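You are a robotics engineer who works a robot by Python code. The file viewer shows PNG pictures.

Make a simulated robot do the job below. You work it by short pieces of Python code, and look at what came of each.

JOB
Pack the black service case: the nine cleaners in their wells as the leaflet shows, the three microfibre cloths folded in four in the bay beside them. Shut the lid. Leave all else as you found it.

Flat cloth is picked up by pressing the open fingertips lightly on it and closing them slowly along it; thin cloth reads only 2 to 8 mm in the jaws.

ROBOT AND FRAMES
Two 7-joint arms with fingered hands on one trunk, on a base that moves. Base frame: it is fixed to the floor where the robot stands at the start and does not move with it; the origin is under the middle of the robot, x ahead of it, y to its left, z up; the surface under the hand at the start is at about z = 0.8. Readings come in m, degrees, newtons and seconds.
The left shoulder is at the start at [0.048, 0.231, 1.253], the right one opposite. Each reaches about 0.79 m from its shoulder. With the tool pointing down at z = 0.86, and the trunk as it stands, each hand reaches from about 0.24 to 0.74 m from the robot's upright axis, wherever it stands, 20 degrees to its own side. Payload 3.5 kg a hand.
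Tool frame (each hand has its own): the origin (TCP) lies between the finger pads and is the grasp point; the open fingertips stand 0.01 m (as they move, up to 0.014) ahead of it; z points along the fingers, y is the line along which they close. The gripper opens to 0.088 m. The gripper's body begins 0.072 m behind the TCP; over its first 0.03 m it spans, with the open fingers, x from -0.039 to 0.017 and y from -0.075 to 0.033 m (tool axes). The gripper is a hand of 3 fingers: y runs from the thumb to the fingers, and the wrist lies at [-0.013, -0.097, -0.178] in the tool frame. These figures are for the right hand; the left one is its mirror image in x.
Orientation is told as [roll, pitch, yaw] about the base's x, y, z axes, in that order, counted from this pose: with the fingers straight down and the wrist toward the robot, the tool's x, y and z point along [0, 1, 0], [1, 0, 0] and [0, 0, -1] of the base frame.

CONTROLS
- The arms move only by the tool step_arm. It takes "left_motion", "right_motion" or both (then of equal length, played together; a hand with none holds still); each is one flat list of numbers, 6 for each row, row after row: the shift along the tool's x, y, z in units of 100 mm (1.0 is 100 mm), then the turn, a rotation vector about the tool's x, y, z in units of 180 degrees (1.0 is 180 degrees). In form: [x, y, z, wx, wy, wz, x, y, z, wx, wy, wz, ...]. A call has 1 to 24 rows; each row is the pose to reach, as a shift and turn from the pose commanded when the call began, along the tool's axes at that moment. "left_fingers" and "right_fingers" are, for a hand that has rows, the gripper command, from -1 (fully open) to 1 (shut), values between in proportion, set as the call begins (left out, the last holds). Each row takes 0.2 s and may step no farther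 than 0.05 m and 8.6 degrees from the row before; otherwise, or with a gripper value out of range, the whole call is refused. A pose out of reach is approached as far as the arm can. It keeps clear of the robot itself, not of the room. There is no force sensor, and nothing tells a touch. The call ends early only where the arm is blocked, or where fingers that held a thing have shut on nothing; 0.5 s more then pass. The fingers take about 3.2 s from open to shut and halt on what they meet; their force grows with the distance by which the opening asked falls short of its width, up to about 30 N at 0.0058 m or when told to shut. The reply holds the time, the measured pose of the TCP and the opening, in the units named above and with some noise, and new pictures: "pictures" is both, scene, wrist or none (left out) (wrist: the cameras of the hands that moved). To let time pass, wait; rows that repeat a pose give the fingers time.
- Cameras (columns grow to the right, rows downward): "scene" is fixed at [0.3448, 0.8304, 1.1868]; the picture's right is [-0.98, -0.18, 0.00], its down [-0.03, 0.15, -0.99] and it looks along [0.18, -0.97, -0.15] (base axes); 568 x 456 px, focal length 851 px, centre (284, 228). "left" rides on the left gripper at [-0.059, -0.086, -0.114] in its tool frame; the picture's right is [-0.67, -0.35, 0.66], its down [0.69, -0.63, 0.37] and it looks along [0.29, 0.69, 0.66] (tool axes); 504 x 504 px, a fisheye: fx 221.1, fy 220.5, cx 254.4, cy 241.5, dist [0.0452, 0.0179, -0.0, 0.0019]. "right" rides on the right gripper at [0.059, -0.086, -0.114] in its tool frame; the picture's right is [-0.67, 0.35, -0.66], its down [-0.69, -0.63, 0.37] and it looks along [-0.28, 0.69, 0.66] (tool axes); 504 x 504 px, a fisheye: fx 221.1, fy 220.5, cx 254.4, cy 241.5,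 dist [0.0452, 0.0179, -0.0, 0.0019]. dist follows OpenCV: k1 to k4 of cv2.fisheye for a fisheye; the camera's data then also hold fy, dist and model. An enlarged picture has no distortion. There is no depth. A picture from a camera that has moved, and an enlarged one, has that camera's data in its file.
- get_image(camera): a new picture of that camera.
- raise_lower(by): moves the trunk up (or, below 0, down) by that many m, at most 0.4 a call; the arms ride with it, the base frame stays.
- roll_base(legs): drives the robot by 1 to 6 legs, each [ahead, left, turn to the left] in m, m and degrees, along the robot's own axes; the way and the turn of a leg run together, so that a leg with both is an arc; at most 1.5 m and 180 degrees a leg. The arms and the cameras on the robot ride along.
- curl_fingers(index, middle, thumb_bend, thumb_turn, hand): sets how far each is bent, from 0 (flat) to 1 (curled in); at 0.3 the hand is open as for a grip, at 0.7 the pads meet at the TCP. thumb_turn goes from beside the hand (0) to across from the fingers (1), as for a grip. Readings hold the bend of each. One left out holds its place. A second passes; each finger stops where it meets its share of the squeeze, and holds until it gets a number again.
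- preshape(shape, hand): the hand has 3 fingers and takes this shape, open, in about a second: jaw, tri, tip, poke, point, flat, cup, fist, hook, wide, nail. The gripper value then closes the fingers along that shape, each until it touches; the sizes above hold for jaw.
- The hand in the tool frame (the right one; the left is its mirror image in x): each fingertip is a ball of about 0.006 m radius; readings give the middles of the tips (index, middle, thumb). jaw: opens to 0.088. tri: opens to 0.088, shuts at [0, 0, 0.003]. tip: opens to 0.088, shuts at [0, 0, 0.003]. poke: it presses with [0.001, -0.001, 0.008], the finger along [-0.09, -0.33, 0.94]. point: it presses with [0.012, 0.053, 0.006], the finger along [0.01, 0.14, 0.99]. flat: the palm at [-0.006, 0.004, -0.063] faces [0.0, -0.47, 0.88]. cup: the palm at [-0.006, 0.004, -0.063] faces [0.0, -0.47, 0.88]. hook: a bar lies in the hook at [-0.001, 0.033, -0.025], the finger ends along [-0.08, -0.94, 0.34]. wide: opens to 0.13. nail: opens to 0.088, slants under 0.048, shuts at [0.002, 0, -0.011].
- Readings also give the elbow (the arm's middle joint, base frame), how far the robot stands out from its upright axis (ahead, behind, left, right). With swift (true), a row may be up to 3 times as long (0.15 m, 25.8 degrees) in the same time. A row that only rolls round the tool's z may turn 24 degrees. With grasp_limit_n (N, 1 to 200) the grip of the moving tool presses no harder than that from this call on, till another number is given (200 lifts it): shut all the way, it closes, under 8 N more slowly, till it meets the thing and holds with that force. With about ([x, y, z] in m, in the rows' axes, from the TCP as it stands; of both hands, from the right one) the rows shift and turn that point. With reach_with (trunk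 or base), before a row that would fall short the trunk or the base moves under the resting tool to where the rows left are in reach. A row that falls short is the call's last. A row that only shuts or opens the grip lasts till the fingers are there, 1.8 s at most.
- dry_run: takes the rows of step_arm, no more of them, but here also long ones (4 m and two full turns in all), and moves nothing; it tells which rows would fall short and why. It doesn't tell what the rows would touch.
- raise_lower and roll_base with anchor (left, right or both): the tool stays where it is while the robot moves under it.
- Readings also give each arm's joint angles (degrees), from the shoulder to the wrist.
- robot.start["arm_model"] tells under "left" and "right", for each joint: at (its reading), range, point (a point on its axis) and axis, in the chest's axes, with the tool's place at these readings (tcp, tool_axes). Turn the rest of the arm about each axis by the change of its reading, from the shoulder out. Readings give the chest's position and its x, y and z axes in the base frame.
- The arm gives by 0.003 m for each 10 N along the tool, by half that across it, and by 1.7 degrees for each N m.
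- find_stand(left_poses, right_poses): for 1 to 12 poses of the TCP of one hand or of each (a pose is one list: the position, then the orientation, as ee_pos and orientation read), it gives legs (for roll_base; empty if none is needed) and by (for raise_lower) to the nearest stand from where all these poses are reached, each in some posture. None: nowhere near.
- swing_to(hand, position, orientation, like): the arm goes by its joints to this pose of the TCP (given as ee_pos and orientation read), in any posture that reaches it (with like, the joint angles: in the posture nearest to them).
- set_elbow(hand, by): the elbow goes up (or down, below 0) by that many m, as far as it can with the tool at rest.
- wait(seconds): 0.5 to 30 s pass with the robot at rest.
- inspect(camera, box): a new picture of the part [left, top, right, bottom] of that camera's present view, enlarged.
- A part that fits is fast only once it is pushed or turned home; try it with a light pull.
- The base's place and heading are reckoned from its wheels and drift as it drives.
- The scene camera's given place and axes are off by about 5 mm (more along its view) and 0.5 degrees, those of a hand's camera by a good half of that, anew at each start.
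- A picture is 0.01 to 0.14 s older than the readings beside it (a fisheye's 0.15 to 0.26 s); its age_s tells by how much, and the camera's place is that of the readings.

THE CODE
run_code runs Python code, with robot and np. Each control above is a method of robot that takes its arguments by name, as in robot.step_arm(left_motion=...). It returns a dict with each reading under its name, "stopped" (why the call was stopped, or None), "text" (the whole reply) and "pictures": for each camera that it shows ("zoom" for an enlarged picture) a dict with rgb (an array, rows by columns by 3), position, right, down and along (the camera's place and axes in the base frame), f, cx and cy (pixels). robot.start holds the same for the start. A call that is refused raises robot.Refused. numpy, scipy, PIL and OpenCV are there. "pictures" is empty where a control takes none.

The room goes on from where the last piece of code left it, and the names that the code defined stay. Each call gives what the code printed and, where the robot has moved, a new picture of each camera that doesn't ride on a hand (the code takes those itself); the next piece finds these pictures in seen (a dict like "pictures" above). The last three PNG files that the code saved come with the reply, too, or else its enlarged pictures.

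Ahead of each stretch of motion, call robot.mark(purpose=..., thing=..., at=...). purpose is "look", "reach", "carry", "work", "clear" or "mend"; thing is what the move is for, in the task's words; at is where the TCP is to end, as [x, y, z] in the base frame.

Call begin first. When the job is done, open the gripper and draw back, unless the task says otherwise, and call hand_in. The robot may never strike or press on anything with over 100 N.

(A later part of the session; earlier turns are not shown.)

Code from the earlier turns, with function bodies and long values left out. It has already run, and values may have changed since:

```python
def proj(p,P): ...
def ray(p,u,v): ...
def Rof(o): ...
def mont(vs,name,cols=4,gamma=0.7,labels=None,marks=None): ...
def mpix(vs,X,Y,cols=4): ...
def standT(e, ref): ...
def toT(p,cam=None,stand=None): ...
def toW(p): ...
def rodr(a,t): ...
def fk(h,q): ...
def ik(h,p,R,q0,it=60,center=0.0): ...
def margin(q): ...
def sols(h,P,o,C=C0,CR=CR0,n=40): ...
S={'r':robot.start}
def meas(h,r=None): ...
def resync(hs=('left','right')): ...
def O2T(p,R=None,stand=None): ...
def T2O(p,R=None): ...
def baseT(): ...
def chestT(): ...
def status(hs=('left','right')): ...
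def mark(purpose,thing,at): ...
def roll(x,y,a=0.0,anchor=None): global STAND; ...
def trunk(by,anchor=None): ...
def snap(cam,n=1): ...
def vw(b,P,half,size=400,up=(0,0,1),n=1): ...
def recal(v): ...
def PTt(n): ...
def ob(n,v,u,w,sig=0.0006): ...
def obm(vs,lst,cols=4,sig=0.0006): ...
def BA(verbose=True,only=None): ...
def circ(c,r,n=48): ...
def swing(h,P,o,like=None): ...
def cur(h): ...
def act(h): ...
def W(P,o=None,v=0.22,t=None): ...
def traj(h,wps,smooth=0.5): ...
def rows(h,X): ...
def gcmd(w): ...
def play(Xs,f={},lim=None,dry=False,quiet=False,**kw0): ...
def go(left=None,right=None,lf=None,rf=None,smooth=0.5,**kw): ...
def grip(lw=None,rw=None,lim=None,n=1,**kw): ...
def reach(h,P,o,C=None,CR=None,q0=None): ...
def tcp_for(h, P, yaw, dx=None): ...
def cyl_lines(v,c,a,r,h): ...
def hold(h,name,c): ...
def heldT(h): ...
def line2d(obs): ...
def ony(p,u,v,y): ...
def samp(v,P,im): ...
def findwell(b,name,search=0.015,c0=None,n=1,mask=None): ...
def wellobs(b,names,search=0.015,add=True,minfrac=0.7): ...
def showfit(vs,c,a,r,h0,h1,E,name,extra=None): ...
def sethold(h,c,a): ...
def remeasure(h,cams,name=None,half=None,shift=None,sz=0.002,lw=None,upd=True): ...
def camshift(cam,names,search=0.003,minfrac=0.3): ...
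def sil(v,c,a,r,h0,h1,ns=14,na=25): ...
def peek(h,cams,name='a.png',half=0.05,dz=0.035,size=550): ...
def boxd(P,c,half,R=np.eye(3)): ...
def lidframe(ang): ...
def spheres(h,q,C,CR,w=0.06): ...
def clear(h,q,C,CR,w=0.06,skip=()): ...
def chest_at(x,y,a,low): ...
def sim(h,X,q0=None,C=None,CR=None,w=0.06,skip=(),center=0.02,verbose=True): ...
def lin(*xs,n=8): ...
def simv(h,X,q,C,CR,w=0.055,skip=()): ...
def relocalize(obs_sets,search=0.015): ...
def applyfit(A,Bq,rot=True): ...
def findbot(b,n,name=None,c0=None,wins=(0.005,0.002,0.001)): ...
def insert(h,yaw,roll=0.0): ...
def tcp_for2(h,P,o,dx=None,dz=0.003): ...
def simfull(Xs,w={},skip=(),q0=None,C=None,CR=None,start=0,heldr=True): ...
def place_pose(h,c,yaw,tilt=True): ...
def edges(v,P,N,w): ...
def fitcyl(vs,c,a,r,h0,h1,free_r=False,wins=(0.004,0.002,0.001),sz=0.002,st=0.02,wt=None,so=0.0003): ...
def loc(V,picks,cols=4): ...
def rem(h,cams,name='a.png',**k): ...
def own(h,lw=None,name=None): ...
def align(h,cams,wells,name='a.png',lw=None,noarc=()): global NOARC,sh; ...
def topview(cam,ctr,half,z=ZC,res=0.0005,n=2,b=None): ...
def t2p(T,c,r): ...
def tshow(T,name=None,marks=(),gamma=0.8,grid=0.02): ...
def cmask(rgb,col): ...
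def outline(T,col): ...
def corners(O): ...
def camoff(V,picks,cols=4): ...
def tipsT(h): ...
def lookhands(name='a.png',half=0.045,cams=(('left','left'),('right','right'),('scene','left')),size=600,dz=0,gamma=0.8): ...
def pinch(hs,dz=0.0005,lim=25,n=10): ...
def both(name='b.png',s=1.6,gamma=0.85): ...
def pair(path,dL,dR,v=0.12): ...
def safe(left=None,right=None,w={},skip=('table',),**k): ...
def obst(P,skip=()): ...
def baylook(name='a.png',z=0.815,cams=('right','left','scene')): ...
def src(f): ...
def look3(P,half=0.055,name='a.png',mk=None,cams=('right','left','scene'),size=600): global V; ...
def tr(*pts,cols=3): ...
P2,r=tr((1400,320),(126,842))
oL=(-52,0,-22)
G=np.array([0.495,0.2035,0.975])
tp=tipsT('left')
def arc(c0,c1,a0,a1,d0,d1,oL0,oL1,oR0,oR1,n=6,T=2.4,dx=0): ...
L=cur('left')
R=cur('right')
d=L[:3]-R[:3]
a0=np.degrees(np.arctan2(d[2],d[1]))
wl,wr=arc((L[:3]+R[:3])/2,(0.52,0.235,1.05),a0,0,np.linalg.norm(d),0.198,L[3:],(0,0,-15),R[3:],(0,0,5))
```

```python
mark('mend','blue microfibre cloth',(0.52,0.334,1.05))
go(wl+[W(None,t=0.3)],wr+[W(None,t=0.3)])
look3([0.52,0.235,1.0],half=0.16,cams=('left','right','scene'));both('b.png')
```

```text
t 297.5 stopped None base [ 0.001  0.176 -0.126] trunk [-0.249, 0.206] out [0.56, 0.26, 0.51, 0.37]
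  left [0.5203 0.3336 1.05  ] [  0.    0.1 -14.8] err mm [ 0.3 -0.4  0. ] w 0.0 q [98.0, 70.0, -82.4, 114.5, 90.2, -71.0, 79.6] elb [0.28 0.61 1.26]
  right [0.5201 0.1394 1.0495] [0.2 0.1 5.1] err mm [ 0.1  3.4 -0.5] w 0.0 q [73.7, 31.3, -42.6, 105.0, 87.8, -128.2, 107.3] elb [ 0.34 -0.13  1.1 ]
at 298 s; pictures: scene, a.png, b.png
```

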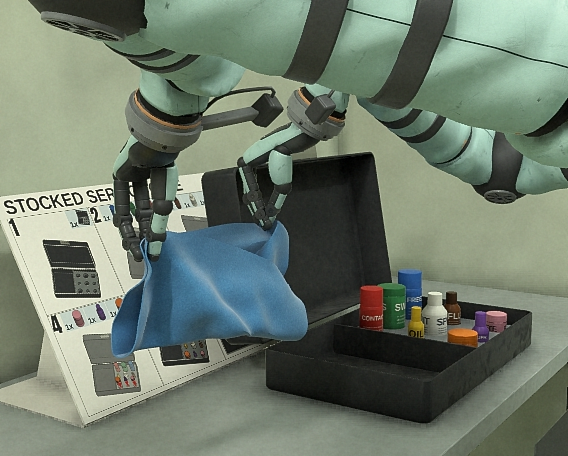

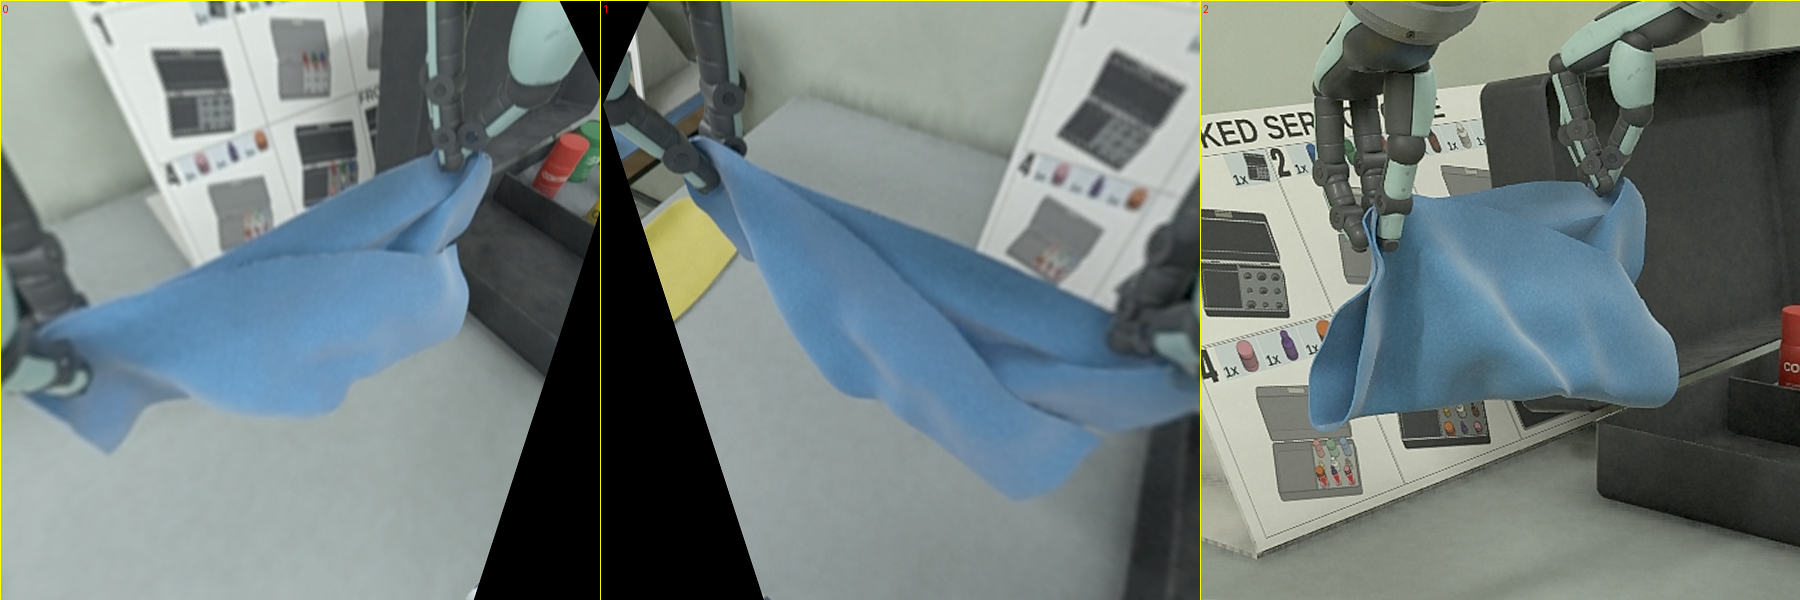

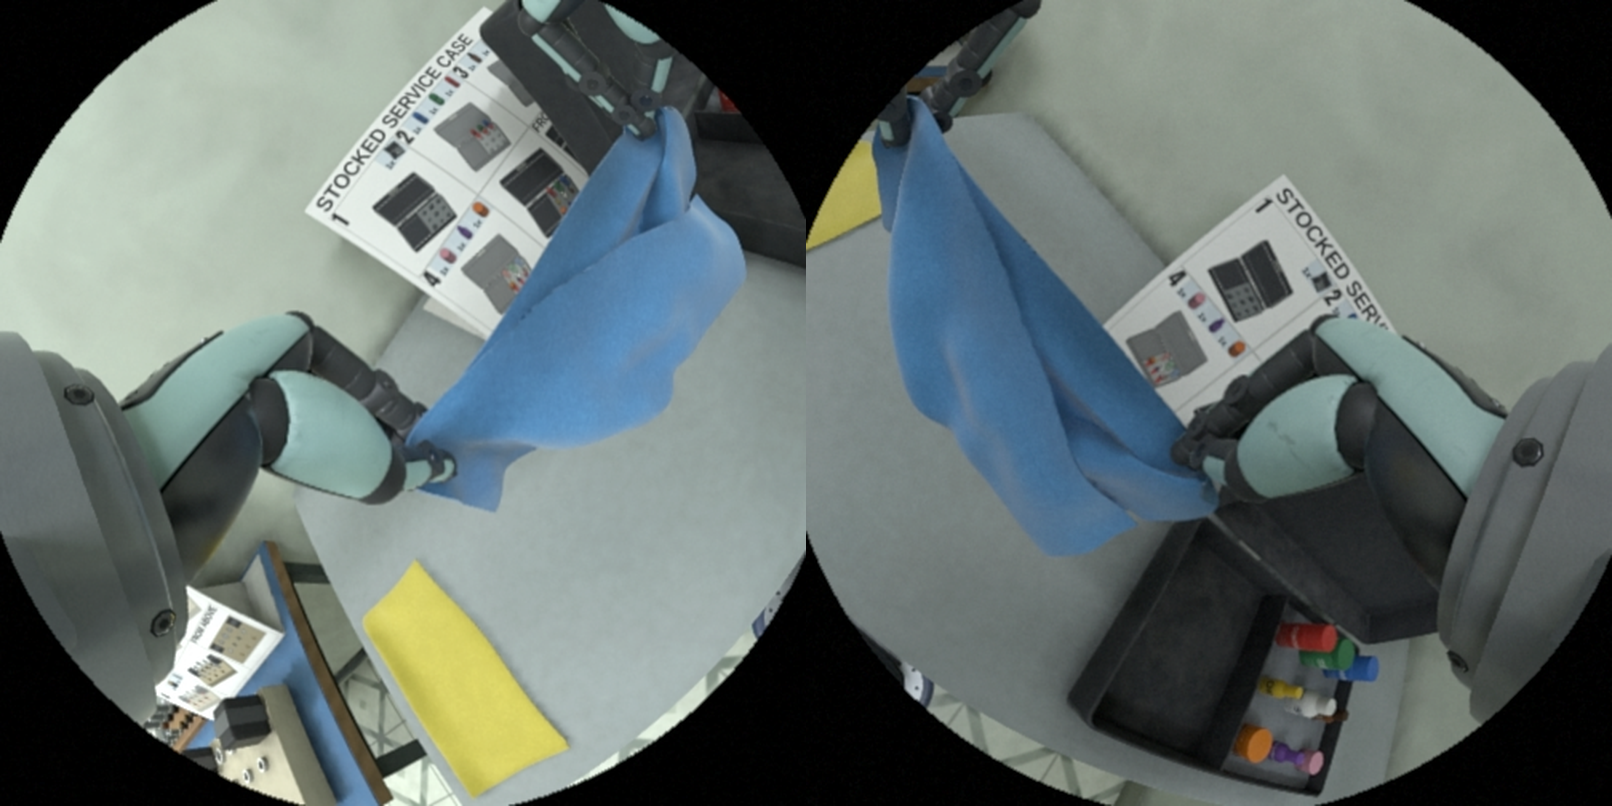

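```python
L=cur('left');R=cur('right')
wl,wr=arc((L[:3]+R[:3])/2,(0.525,0.225,1.105),0,52,0.198,0.19,L[3:],(5,-10,-15),R[3:],(15,0,15),T=1.8)
q=safe(wl,wr)
simfull({'right':lin([0.525,0.167,1.03,15,0,15],[0.53,0.11,1.06,35,0,20],[0.53,0.20,1.02,52,0,22],[0.52,0.245,0.975,52,0,22])},q0=q,skip=('table',))
```

```text
11 rows err 0.0002 margin 30 [(0.069, 'arms', 'cam', 'cam', 0), (0.104, 'r', 'yellow', 'elbow', 7), (0.107, 'r', 'purple', 'elbow', 10), (0.122, 'r', 'orange', 'elbow', 10), (0.124, 'r', 'white', 'elbow', 2)] {'left': [114.0, 64.0, -79.0, 111.0, 97.0, -83.0, 86.0], 'right': [64.0, 28.0, -33.0, 103.0, 79.0, -107.0, 85.0]}
24 rows err 0.0001 margin 36 [(0.066, 'r', 'orange', 'elbow', 13), (0.079, 'r', 'case', 'elbow', 23), (0.083, 'arms', 'cam', 'cam', 0), (0.086, 'r', 'purple', 'elbow', 7), (0.101, 'r', 'lid', 'knuck', 7)] {'right': [47.0, 13.0, -21.0, 89.0, 80.0, -76.0, 57.0]}
at 298 s; pictures: none, as the robot has not moved
```

```python
mark('mend','blue microfibre cloth',(0.53,0.11,1.06))
go(wl,wr,quiet=True)
grip(rw=0.05,n=1,quiet=True)
look3([0.52,0.22,1.03],half=0.16,cams=('left','right','scene'))
```

```text
at 303 s; pictures: scene, a.png
```

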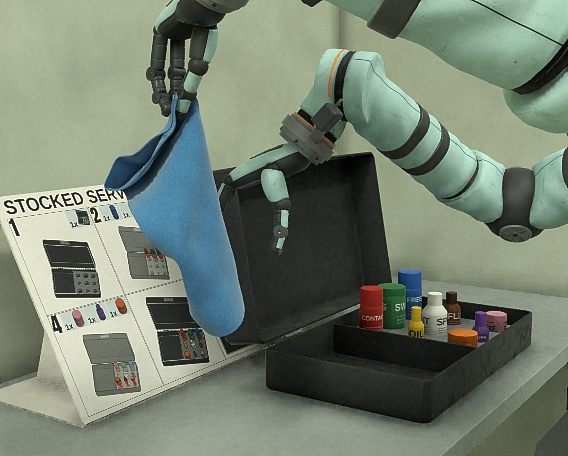

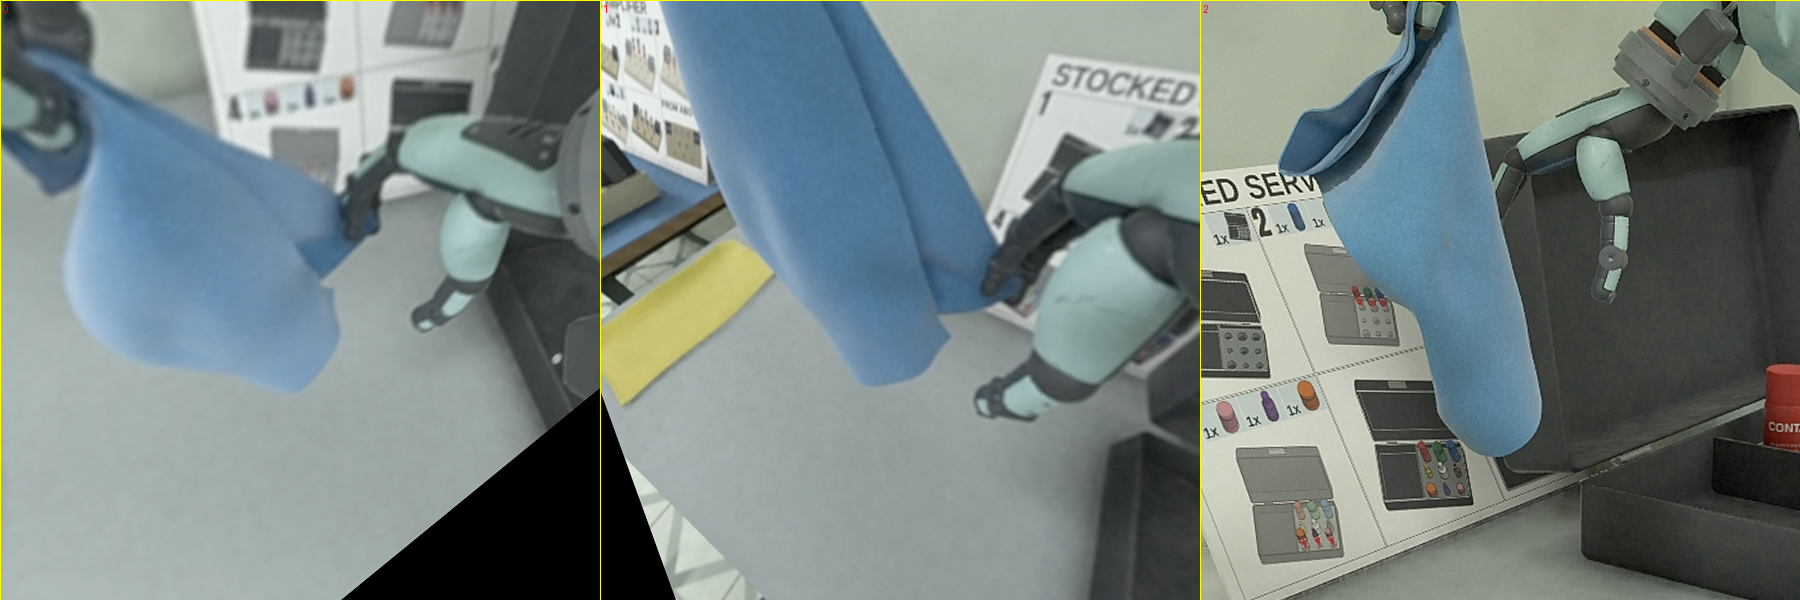

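```python
print(S['r']['right_bend'])
r=robot.curl_fingers(index=0.25,hand='right');S['r']=r;print(r['right_bend'],r['right_fingertips'])
look3([0.52,0.22,1.03],half=0.16,cams=('left','right','scene'))
```

```text
[0.48, 0.48, 0.44, 1.0]
[0.26, 0.5, 0.44, 1.0] [[0.0051, 0.0537, -0.0006], [-0.0089, 0.0279, 0.0025], [-0.0002, -0.0322, 0.0036]]
at 306 s; pictures: scene, a.png
```

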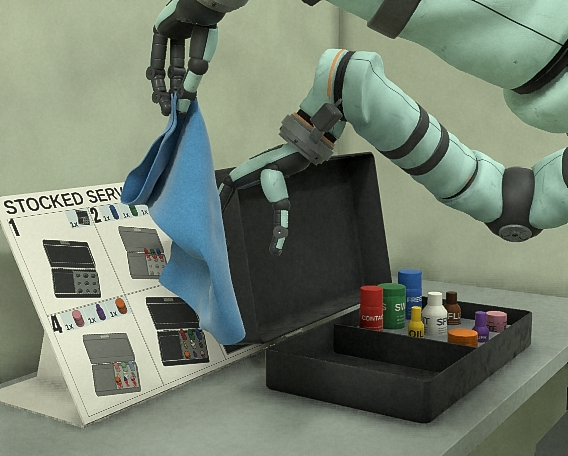

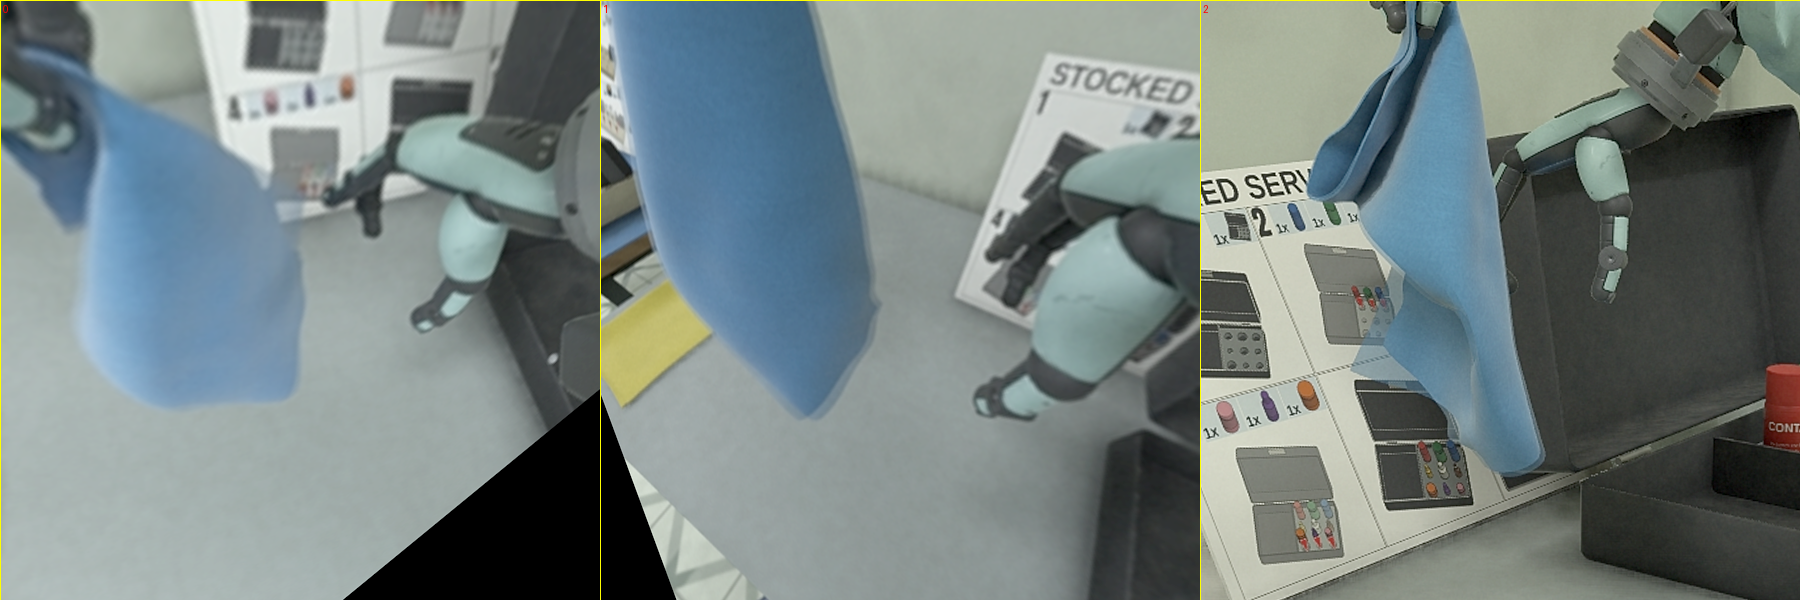

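```python
bl=snap('left');bs=snap('scene');br=snap('right')
V=[vw(bs,[0.53,0.28,1.05],0.15,600,n=1),vw(br,[0.53,0.28,1.02],0.13,600,n=1),vw(bl,[0.53,0.27,1.02],0.13,600,n=1)]
mont(V,'a.png',cols=3);status()
for o in ([5,-10,-60],[5,-10,-80],[15,-20,-80],[0,-20,-100]):
    print(o);sim('left',lin(cur('left'),[0.525,0.30,1.19,*o]),skip=('table',))
```

```text
t 304.4 stopped None base [ 0.001  0.176 -0.126] trunk [-0.249, 0.206] out [0.59, 0.26, 0.46, 0.38]
  left [0.5256 0.2846 1.1796] [  5.   -9.7 -14.9] err mm [ 0.6  1.1 -0.3] w 0.0 q [114.6, 65.1, -80.0, 111.3, 97.5, -83.0, 86.0] elb [0.28 0.57 1.32]
  right [0.5253 0.1683 1.0296] [14.8  0.  14.9] err mm [ 0.3  1.8 -0.5] w 0.0718 q [64.4, 28.4, -34.4, 102.9, 79.5, -107.2, 86.5] elb [ 0.33 -0.13  1.06]
[5, -10, -60]
left q [ 98.  70. -64.  99. 126. -67.  11.] err 0.0 margin 33 elbow [0.28 0.62 1.27] [(0.286, 'lid', 'fing', [0.52, 0.29, 1.18]), (0.31, 'leaflet', 'fing', [0.52, 0.28, 1.18]), (0.389, 'wallB', 'fing', [0.52, 0.28, 1.18])]
[5, -10, -80]
left q [ 95.  65. -59.  88. 145. -78. -14.] err 0.0001 margin 19 elbow [0.29 0.6  1.25] [(0.284, 'lid', 'fing', [0.52, 0.29, 1.18]), (0.31, 'leaflet', 'fing', [0.52, 0.28, 1.18]), (0.389, 'wallB', 'fing', [0.52, 0.28, 1.18])]
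[15, -20, -80]
left q [ 88.  72. -55. 100. 136. -57. -22.] err 0.0001 margin 28 elbow [0.27 0.63 1.24] [(0.285, 'lid', 'fing', [0.52, 0.29, 1.18]), (0.31, 'leaflet', 'fing', [0.52, 0.28, 1.18]), (0.389, 'wallB', 'fing', [0.52, 0.28, 1.18])]
[0, -20, -100]
left q [  86.   52.  -41.   68.  164. -106.  -22.] err 0.0 margin 0 elbow [0.33 0.56 1.2 ] [(0.284, 'lid', 'fing', [0.52, 0.29, 1.18]), (0.31, 'leaflet', 'fing', [0.52, 0.28, 1.18]), (0.353, 'wallB', 'wrist', [0.52, 0.3, 1.19])]
at 308 s; pictures: a.png
```

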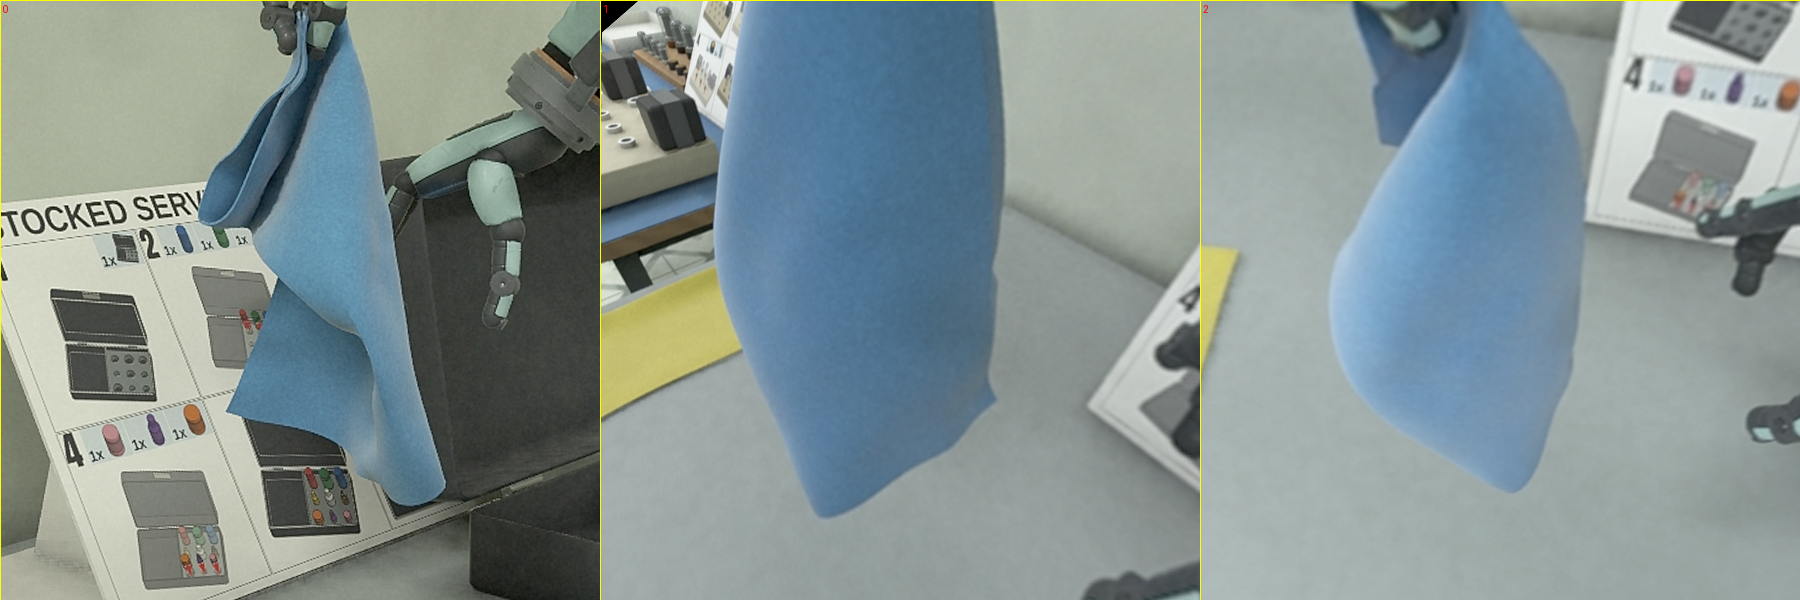

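```python
wl=[W((0.52,0.31,1.19),(12,-18,-75),t=1.8),W(None,t=0.8)]
wr=[W((0.53,0.12,1.04),(35,0,20),v=0.1,t=1.0)]
safe(wl,wr)
mark('mend','blue microfibre cloth',(0.53,0.12,1.04))
go(wl,wr,rf=0.07)
bl=snap('left');bs=snap('scene');br=snap('right')
V=[vw(bs,[0.52,0.29,1.05],0.15,600,n=1),vw(br,[0.52,0.29,1.02],0.13,600,n=1),vw(bl,[0.52,0.28,1.02],0.13,600,n=1)]
mont(V,'a.png',cols=3)
```

```text
15 rows err 0.0002 margin 30 [(0.084, 'r', 'purple', 'elbow', 4), (0.087, 'arms', 'cam', 'cam', 0), (0.091, 'r', 'orange', 'elbow', 6), (0.105, 'r', 'lid', 'knuck', 6), (0.107, 'r', 'yellow', 'elbow', 0)] {'left': [89.0, 74.0, -57.0, 101.0, 134.0, -59.0, -15.0], 'right': [53.0, 33.0, -19.0, 100.0, 92.0, -93.0, 68.0]}
t 311.4 stopped None base [ 0.001  0.176 -0.126] trunk [-0.249, 0.206] out [0.6, 0.26, 0.53, 0.42]
  left [0.5204 0.3112 1.1897] [ 11.8 -18.  -74.9] err mm [ 0.4  1.2 -0.3] w 0.0 q [88.1, 74.1, -54.9, 101.0, 134.0, -60.3, -14.2] elb [0.26 0.64 1.25]
  right [0.53   0.1219 1.0402] [34.8  0.1 19.9] err mm [0.  1.9 0.2] w 0.0714 q [53.4, 32.3, -19.1, 100.9, 91.7, -94.1, 68.9] elb [ 0.29 -0.17  1.02]
at 312 s; pictures: scene, a.png
```

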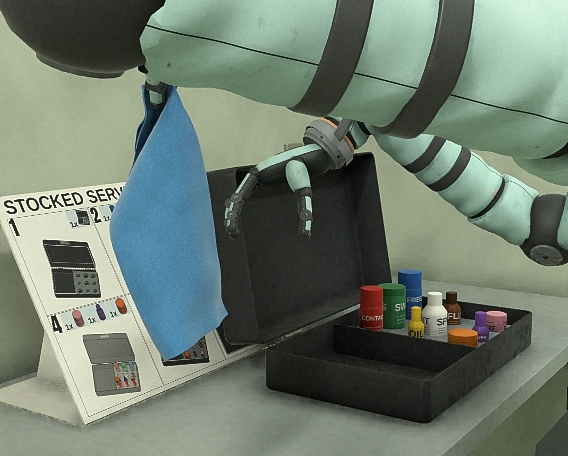

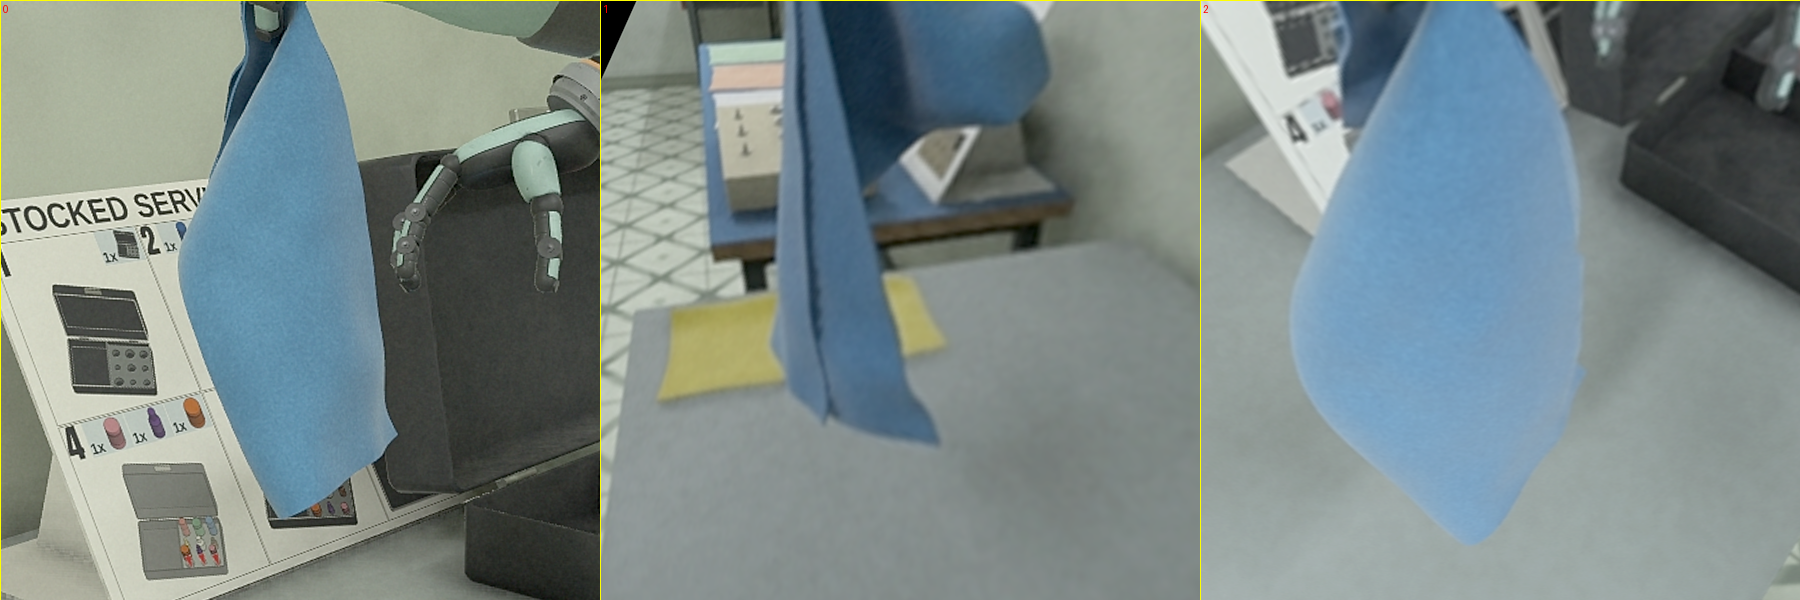

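```python
bl=snap('left');bs=snap('scene');br=snap('right')
V=[vw(bs,[0.51,0.27,0.97],0.07,600,n=2),vw(br,[0.52,0.27,0.97],0.07,600,n=2),vw(bl,[0.51,0.27,0.97],0.07,600,n=2)]
mont(V,'a.png',cols=3)
```

```text
at 314 s; pictures: a.png
```

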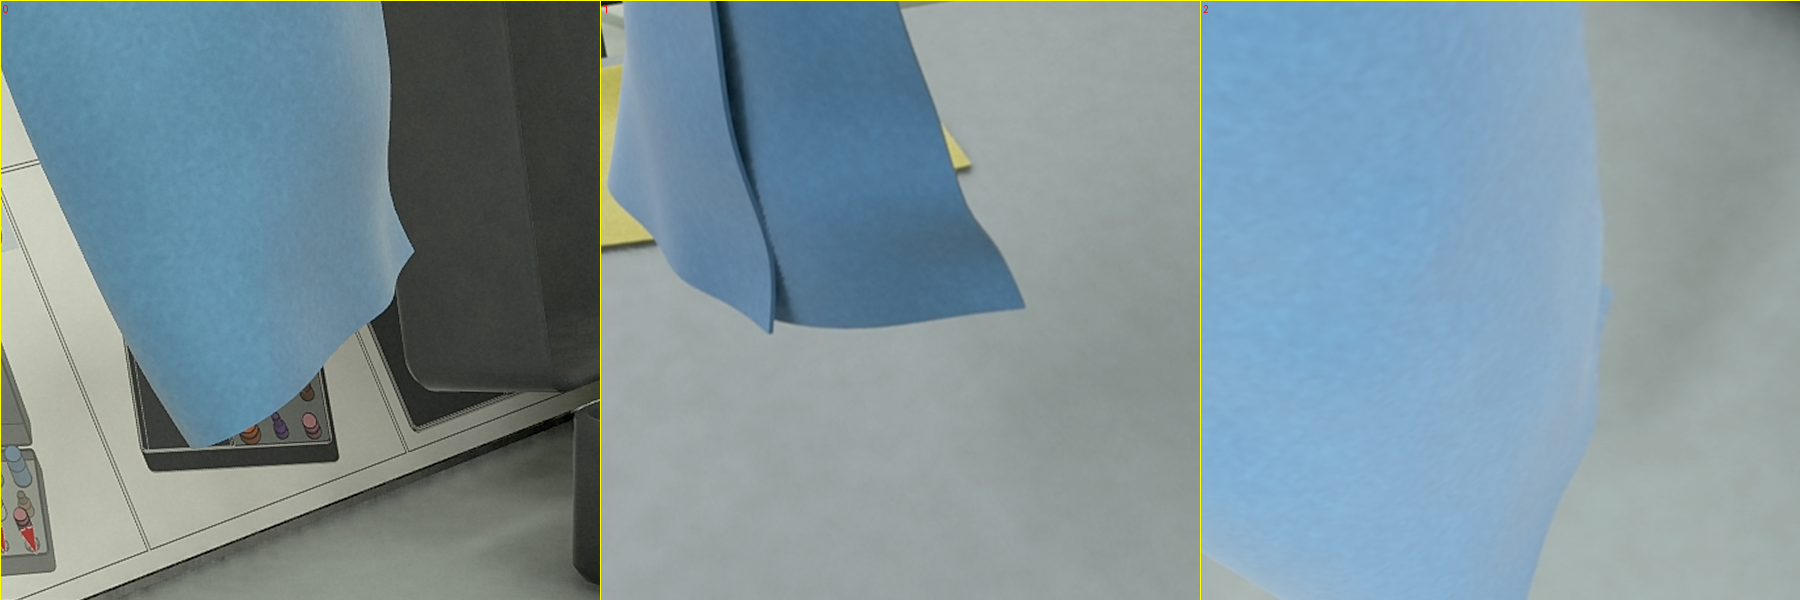

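```python
Ca,r=tr((414,250),(771,332));print(Ca.round(4),r,tr((1610,290),(771,332)))
PL=act('left')[:3];print(np.linalg.norm(Ca-PL))
v,u,w=mpix(V,1024,307,3);d=ray(v,u,w);print(v['position'])
for t in np.arange(0.24,0.40,0.01): X=v['position']+t*d;print(X.round(3),np.linalg.norm(X-PL).round(3),np.linalg.norm(X-Ca).round(3),proj(V[0],X).round(0),proj(V[2],X).round(0))
print('fold end',tr((205,446),(610,190)))
print('edge pts',tr((388,170),(735,140)),tr((384,10),(718,10)))
```

```text
[0.487  0.2563 0.983 ] [0.0001, 0.0001] (array([0.4876, 0.2581, 0.9811]), [0.0004, 0.0004])
0.21646655044724614
[0.4596 0.0789 1.1643]
[0.535 0.234 0.997] 0.208 0.054 [316. 145.] [307.  78.]
[0.538 0.24  0.99 ] 0.212 0.054 [289. 176.] [280. 108.]
[0.541 0.247 0.983] 0.217 0.055 [263. 207.] [253. 137.]
[0.544 0.253 0.976] 0.222 0.057 [236. 238.] [227. 165.]
[0.547 0.26  0.969] 0.228 0.062 [209. 269.] [202. 193.]
[0.55  0.266 0.962] 0.234 0.067 [181. 300.] [178. 219.]
[0.553 0.273 0.955] 0.24 0.074 [154. 331.] [154. 245.]
[0.556 0.279 0.948] 0.246 0.081 [127. 362.] [131. 271.]
[0.56  0.286 0.941] 0.253 0.089 [100. 394.] [109. 296.]
[0.563 0.292 0.934] 0.259 0.097 [ 72. 425.] [ 87. 320.]
[0.566 0.299 0.927] 0.266 0.105 [ 45. 456.] [ 65. 343.]
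[0.569 0.305 0.921] 0.274 0.114 [ 18. 488.] [ 44. 366.]
[0.572 0.311 0.914] 0.281 0.123 [-10. 520.] [ 24. 389.]
[0.575 0.318 0.907] 0.288 0.132 [-38. 551.] [  4. 410.]
[0.578 0.324 0.9  ] 0.296 0.141 [-65. 583.] [-16. 432.]
[0.581 0.331 0.893] 0.304 0.15 [-93. 615.] [-35. 453.]
[0.585 0.337 0.886] 0.312 0.16 [-121.  647.] [-53. 473.]
fold end (array([0.4647, 0.35  , 0.9599]), [0.0049, 0.0049])
edge pts (array([0.4832, 0.2793, 1.011 ]), [0.0064, 0.0064]) (array([0.4843, 0.276 , 1.0454]), [0.0039, 0.0039])
at 314 s; pictures: none, as the robot has not moved
```

```python
G=np.array([0.511,0.276,0.992])
for oR in ((52,0,0),(48,0,8)):
    zR=Rof(oR)[:,2];wr=[W(G-0.08*zR,oR,v=0.15),W(G,oR,v=0.1)];print(oR,zR.round(2));safe(None,wr,w={'right':0.085})
```

```text
(52, 0, 0) [ 0.    0.79 -0.62]
10 rows err 0.0002 margin 33 [(0.067, 'r', 'orange', 'elbow', 2), (0.08, 'r', 'case', 'elbow', 6), (0.089, 'r', 'purple', 'elbow', 0), (0.108, 'r', 'lid', 'knuck', 0), (0.117, 'arms', 'fing', 'cam', 9)] {'right': [45.0, 10.0, -31.0, 103.0, 47.0, -76.0, 94.0]}
(48, 0, 8) [-0.1   0.74 -0.67]
10 rows err 0.0001 margin 34 [(0.069, 'r', 'orange', 'elbow', 2), (0.078, 'r', 'case', 'elbow', 8), (0.089, 'r', 'purple', 'elbow', 0), (0.108, 'r', 'lid', 'knuck', 0), (0.111, 'arms', 'fing', 'cam', 7)] {'right': [48.0, 11.0, -30.0, 99.0, 58.0, -78.0, 85.0]}
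at 314 s; pictures: none, as the robot has not moved
```

```python
oR=(50,0,2);zR=Rof(oR)[:,2]
mark('mend','blue microfibre cloth',G)
go(None,[W(G-0.08*zR,oR,v=0.15),W(G,oR,v=0.1)],rf=0.086,quiet=True)
look3(G,half=0.07,cams=('right','scene','left'),name='b.png')
grip(rw=0.014,n=1,quiet=True);status(['right'])
look3(G,half=0.06,cams=('right','scene','left'))
```

```text
t 319.0 stopped None base [ 0.001  0.176 -0.126] trunk [-0.249, 0.206] out [0.56, 0.26, 0.53, 0.32]
  right [0.5113 0.2783 0.9916] [49.8  0.3  2. ] err mm [ 0.3  2.3 -0.4] w 0.0113 q [48.5, 13.2, -33.8, 102.0, 50.7, -76.3, 96.4] elb [ 0.27 -0.08  0.96]
at 320 s; pictures: scene, b.png, a.png
```

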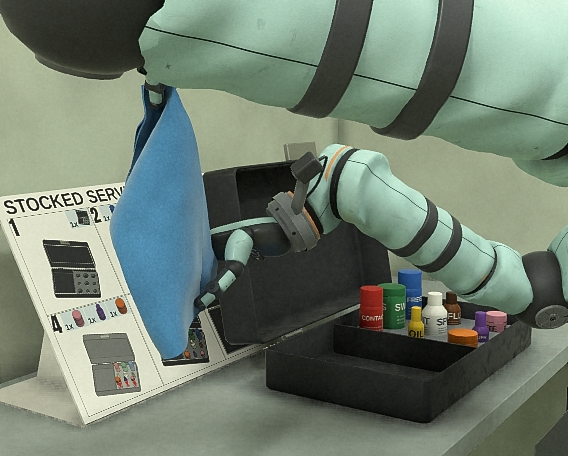

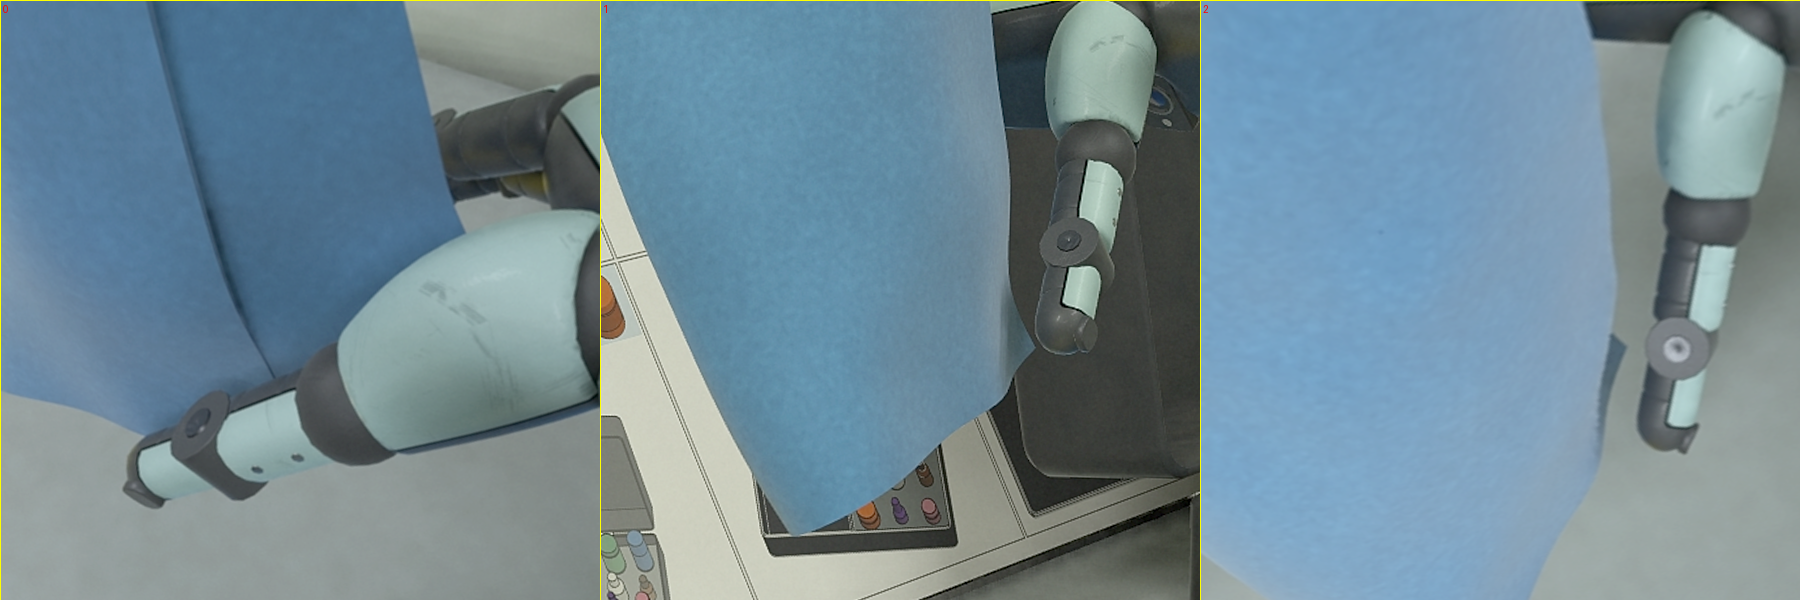

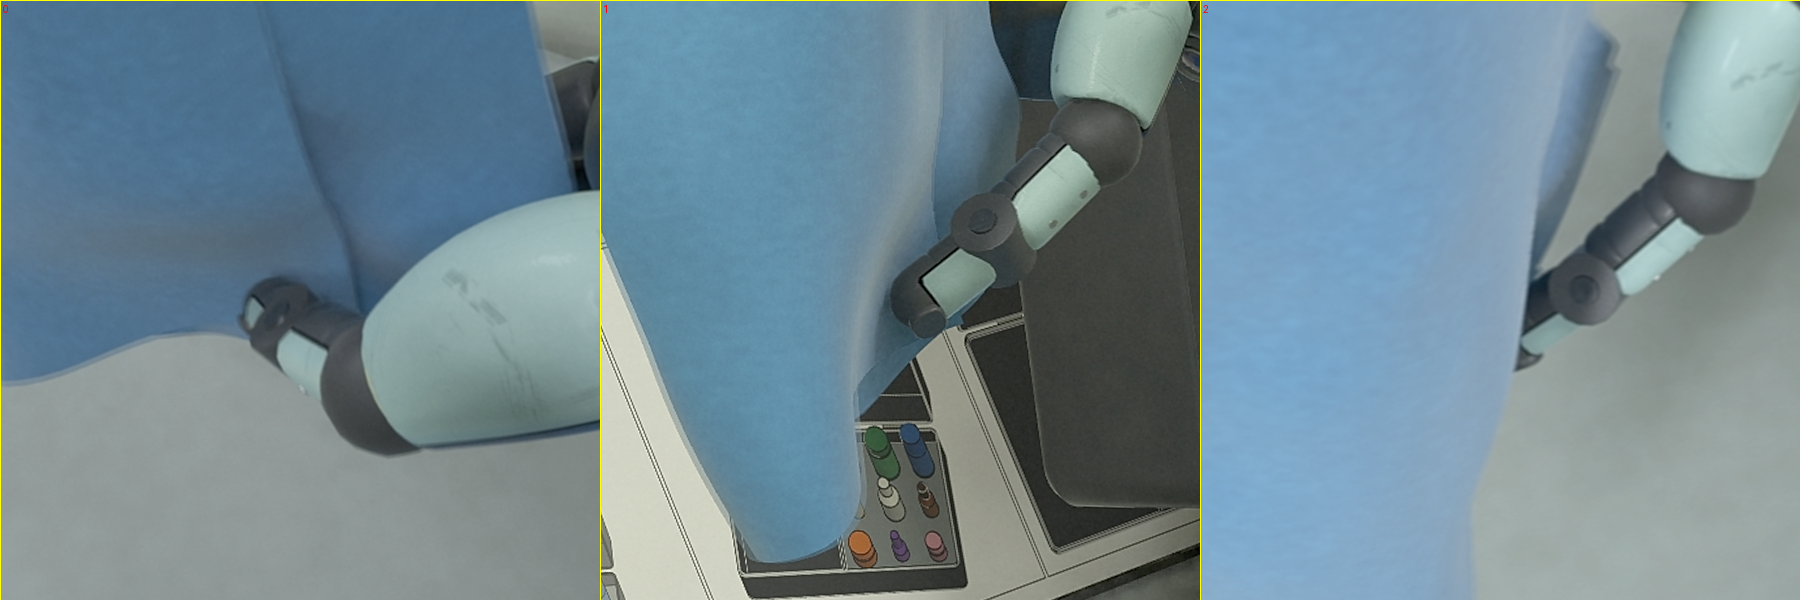

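```python
bl=snap('left');bs=snap('scene');br=snap('right')
Q=[0.515,0.25,1.0]
V=[vw(bs,Q,0.06,600,n=2),vw(br,Q,0.07,600,n=2),vw(bl,Q,0.06,600,n=2)]
mont(V,'a.png',cols=3,marks=[tipsT('right')]*3);both('b.png')
```

```text
at 320 s; pictures: a.png, b.png
```

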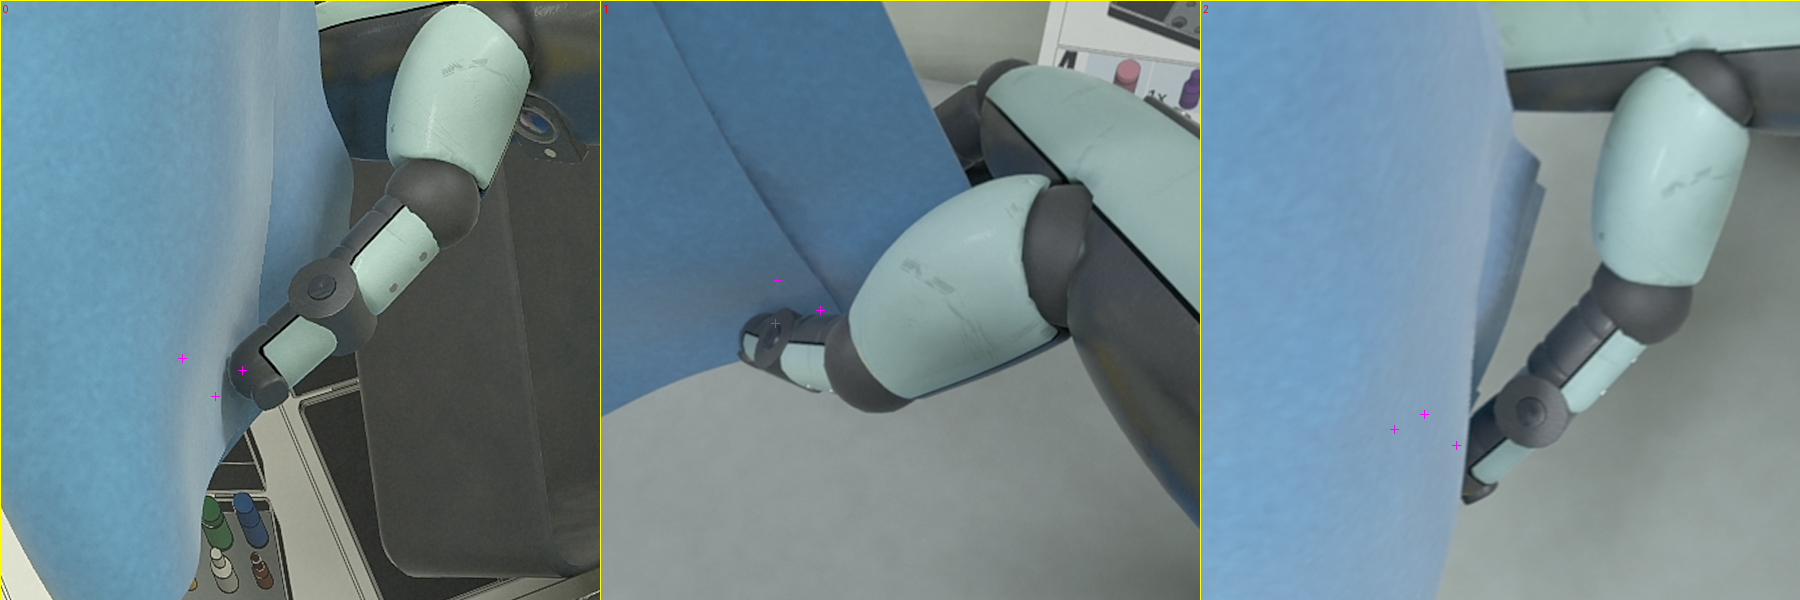

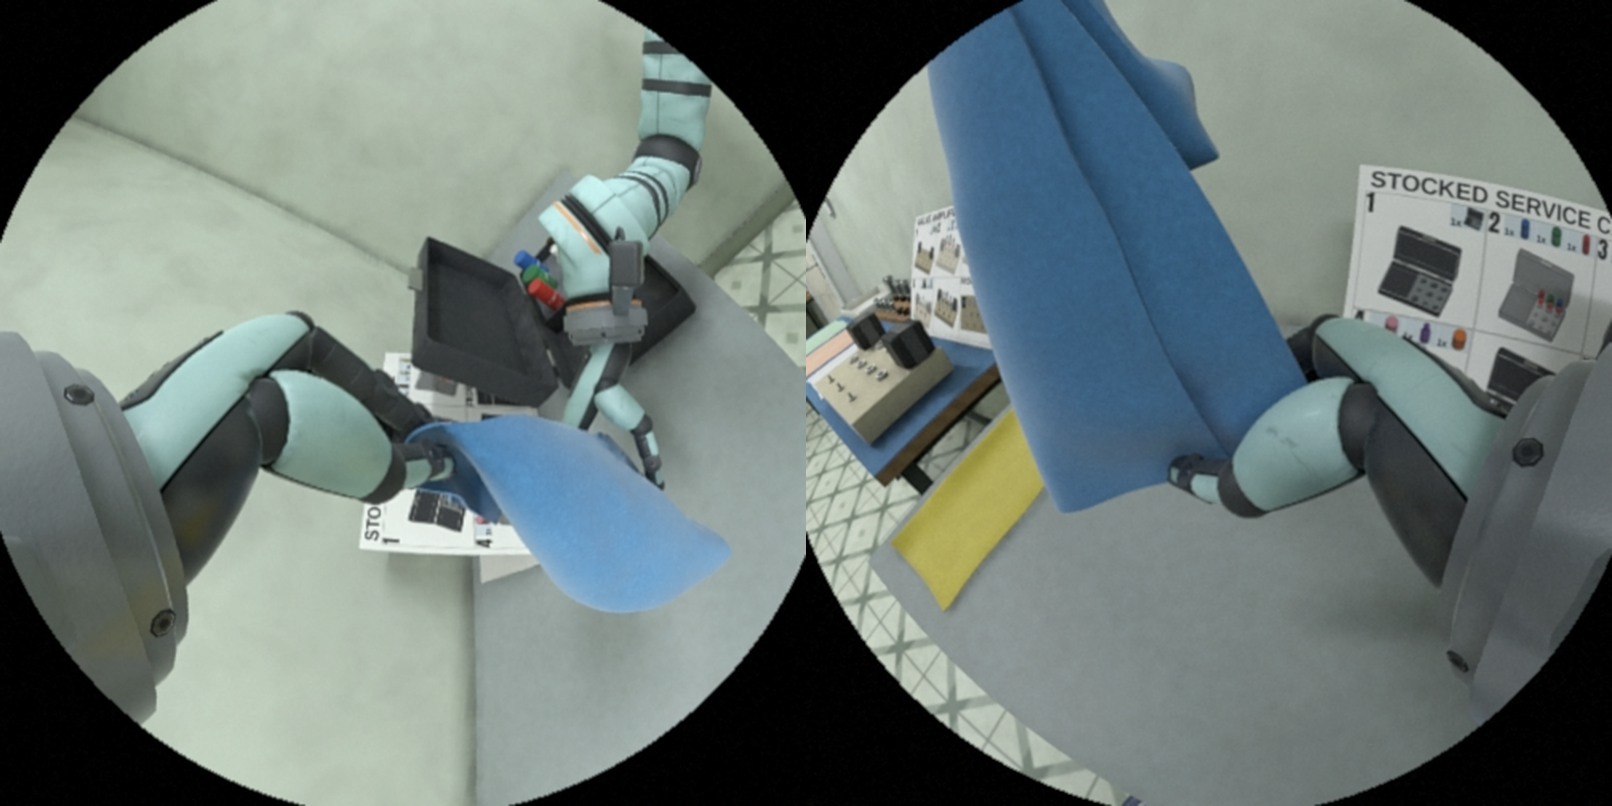

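```python
G2=G+[0,0.006,0.004]
go(None,[W(G2,oR,t=0.8)],rf=0,lim=25,smooth=0.2,quiet=True);status(['right']);print(S['r']['right_fingertips'])
L=cur('left');R=cur('right');d=L[:3]-R[:3];a0=np.degrees(np.arctan2(d[2],d[1]));print(a0,np.linalg.norm(d))
wl,wr=arc((L[:3]+R[:3])/2,(0.575,0.245,0.99),a0,0,np.linalg.norm(d),0.205,L[3:],(0,0,-15),R[3:],(0,0,10),T=2.6)
q=safe(wl,wr)
simfull({'left':lin([0.575,0.3475,0.99,-15],[0.58,0.3475,0.93,-15],[0.43,0.3475,0.82,-15]),'right':lin([0.575,0.1425,0.99,10],[0.58,0.1425,0.93,10],[0.43,0.1425,0.82,10])},q0=q,skip=('table',))
```

```text
t 321.6 stopped None base [ 0.001  0.176 -0.126] trunk [-0.249, 0.206] out [0.56, 0.26, 0.53, 0.32]
  right [0.5109 0.2845 0.9954] [49.8  0.3  2. ] err mm [-0.1  2.5 -0.6] w 0.0031 q [49.3, 12.3, -34.0, 101.5, 50.4, -76.9, 97.1] elb [ 0.28 -0.07  0.97]
[[0.0049, 0.0059, 0.0025], [-0.0063, 0.0044, 0.0019], [0.0011, -0.0072, 0.001]]
81.78721981071413 0.1962167169228962
15 rows err 0.0001 margin 32 [(0.071, 'r', 'orange', 'elbow', 5), (0.079, 'r', 'case', 'elbow', 0), (0.083, 'arms', 'cam', 'cam', 14), (0.104, 'r', 'purple', 'elbow', 10), (0.108, 'r', 'yellow', 'elbow', 13)] {'left': [89.0, 63.0, -82.0, 100.0, 83.0, -63.0, 70.0], 'right': [68.0, 26.0, -41.0, 91.0, 70.0, -108.0, 82.0]}
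16 rows err 0.0001 margin 21 [(0.067, 'r', 'orange', 'elbow', 11), (0.083, 'arms', 'cam', 'cam', 0), (0.091, 'r', 'case', 'elbow', 13), (0.107, 'r', 'purple', 'elbow', 3), (0.108, 'r', 'yellow', 'elbow', 0)] {'left': [63.0, 64.0, -86.0, 123.0, 42.0, -67.0, 101.0], 'right': [41.0, 28.0, -56.0, 113.0, 44.0, -104.0, 94.0]}
at 322 s; pictures: scene
```

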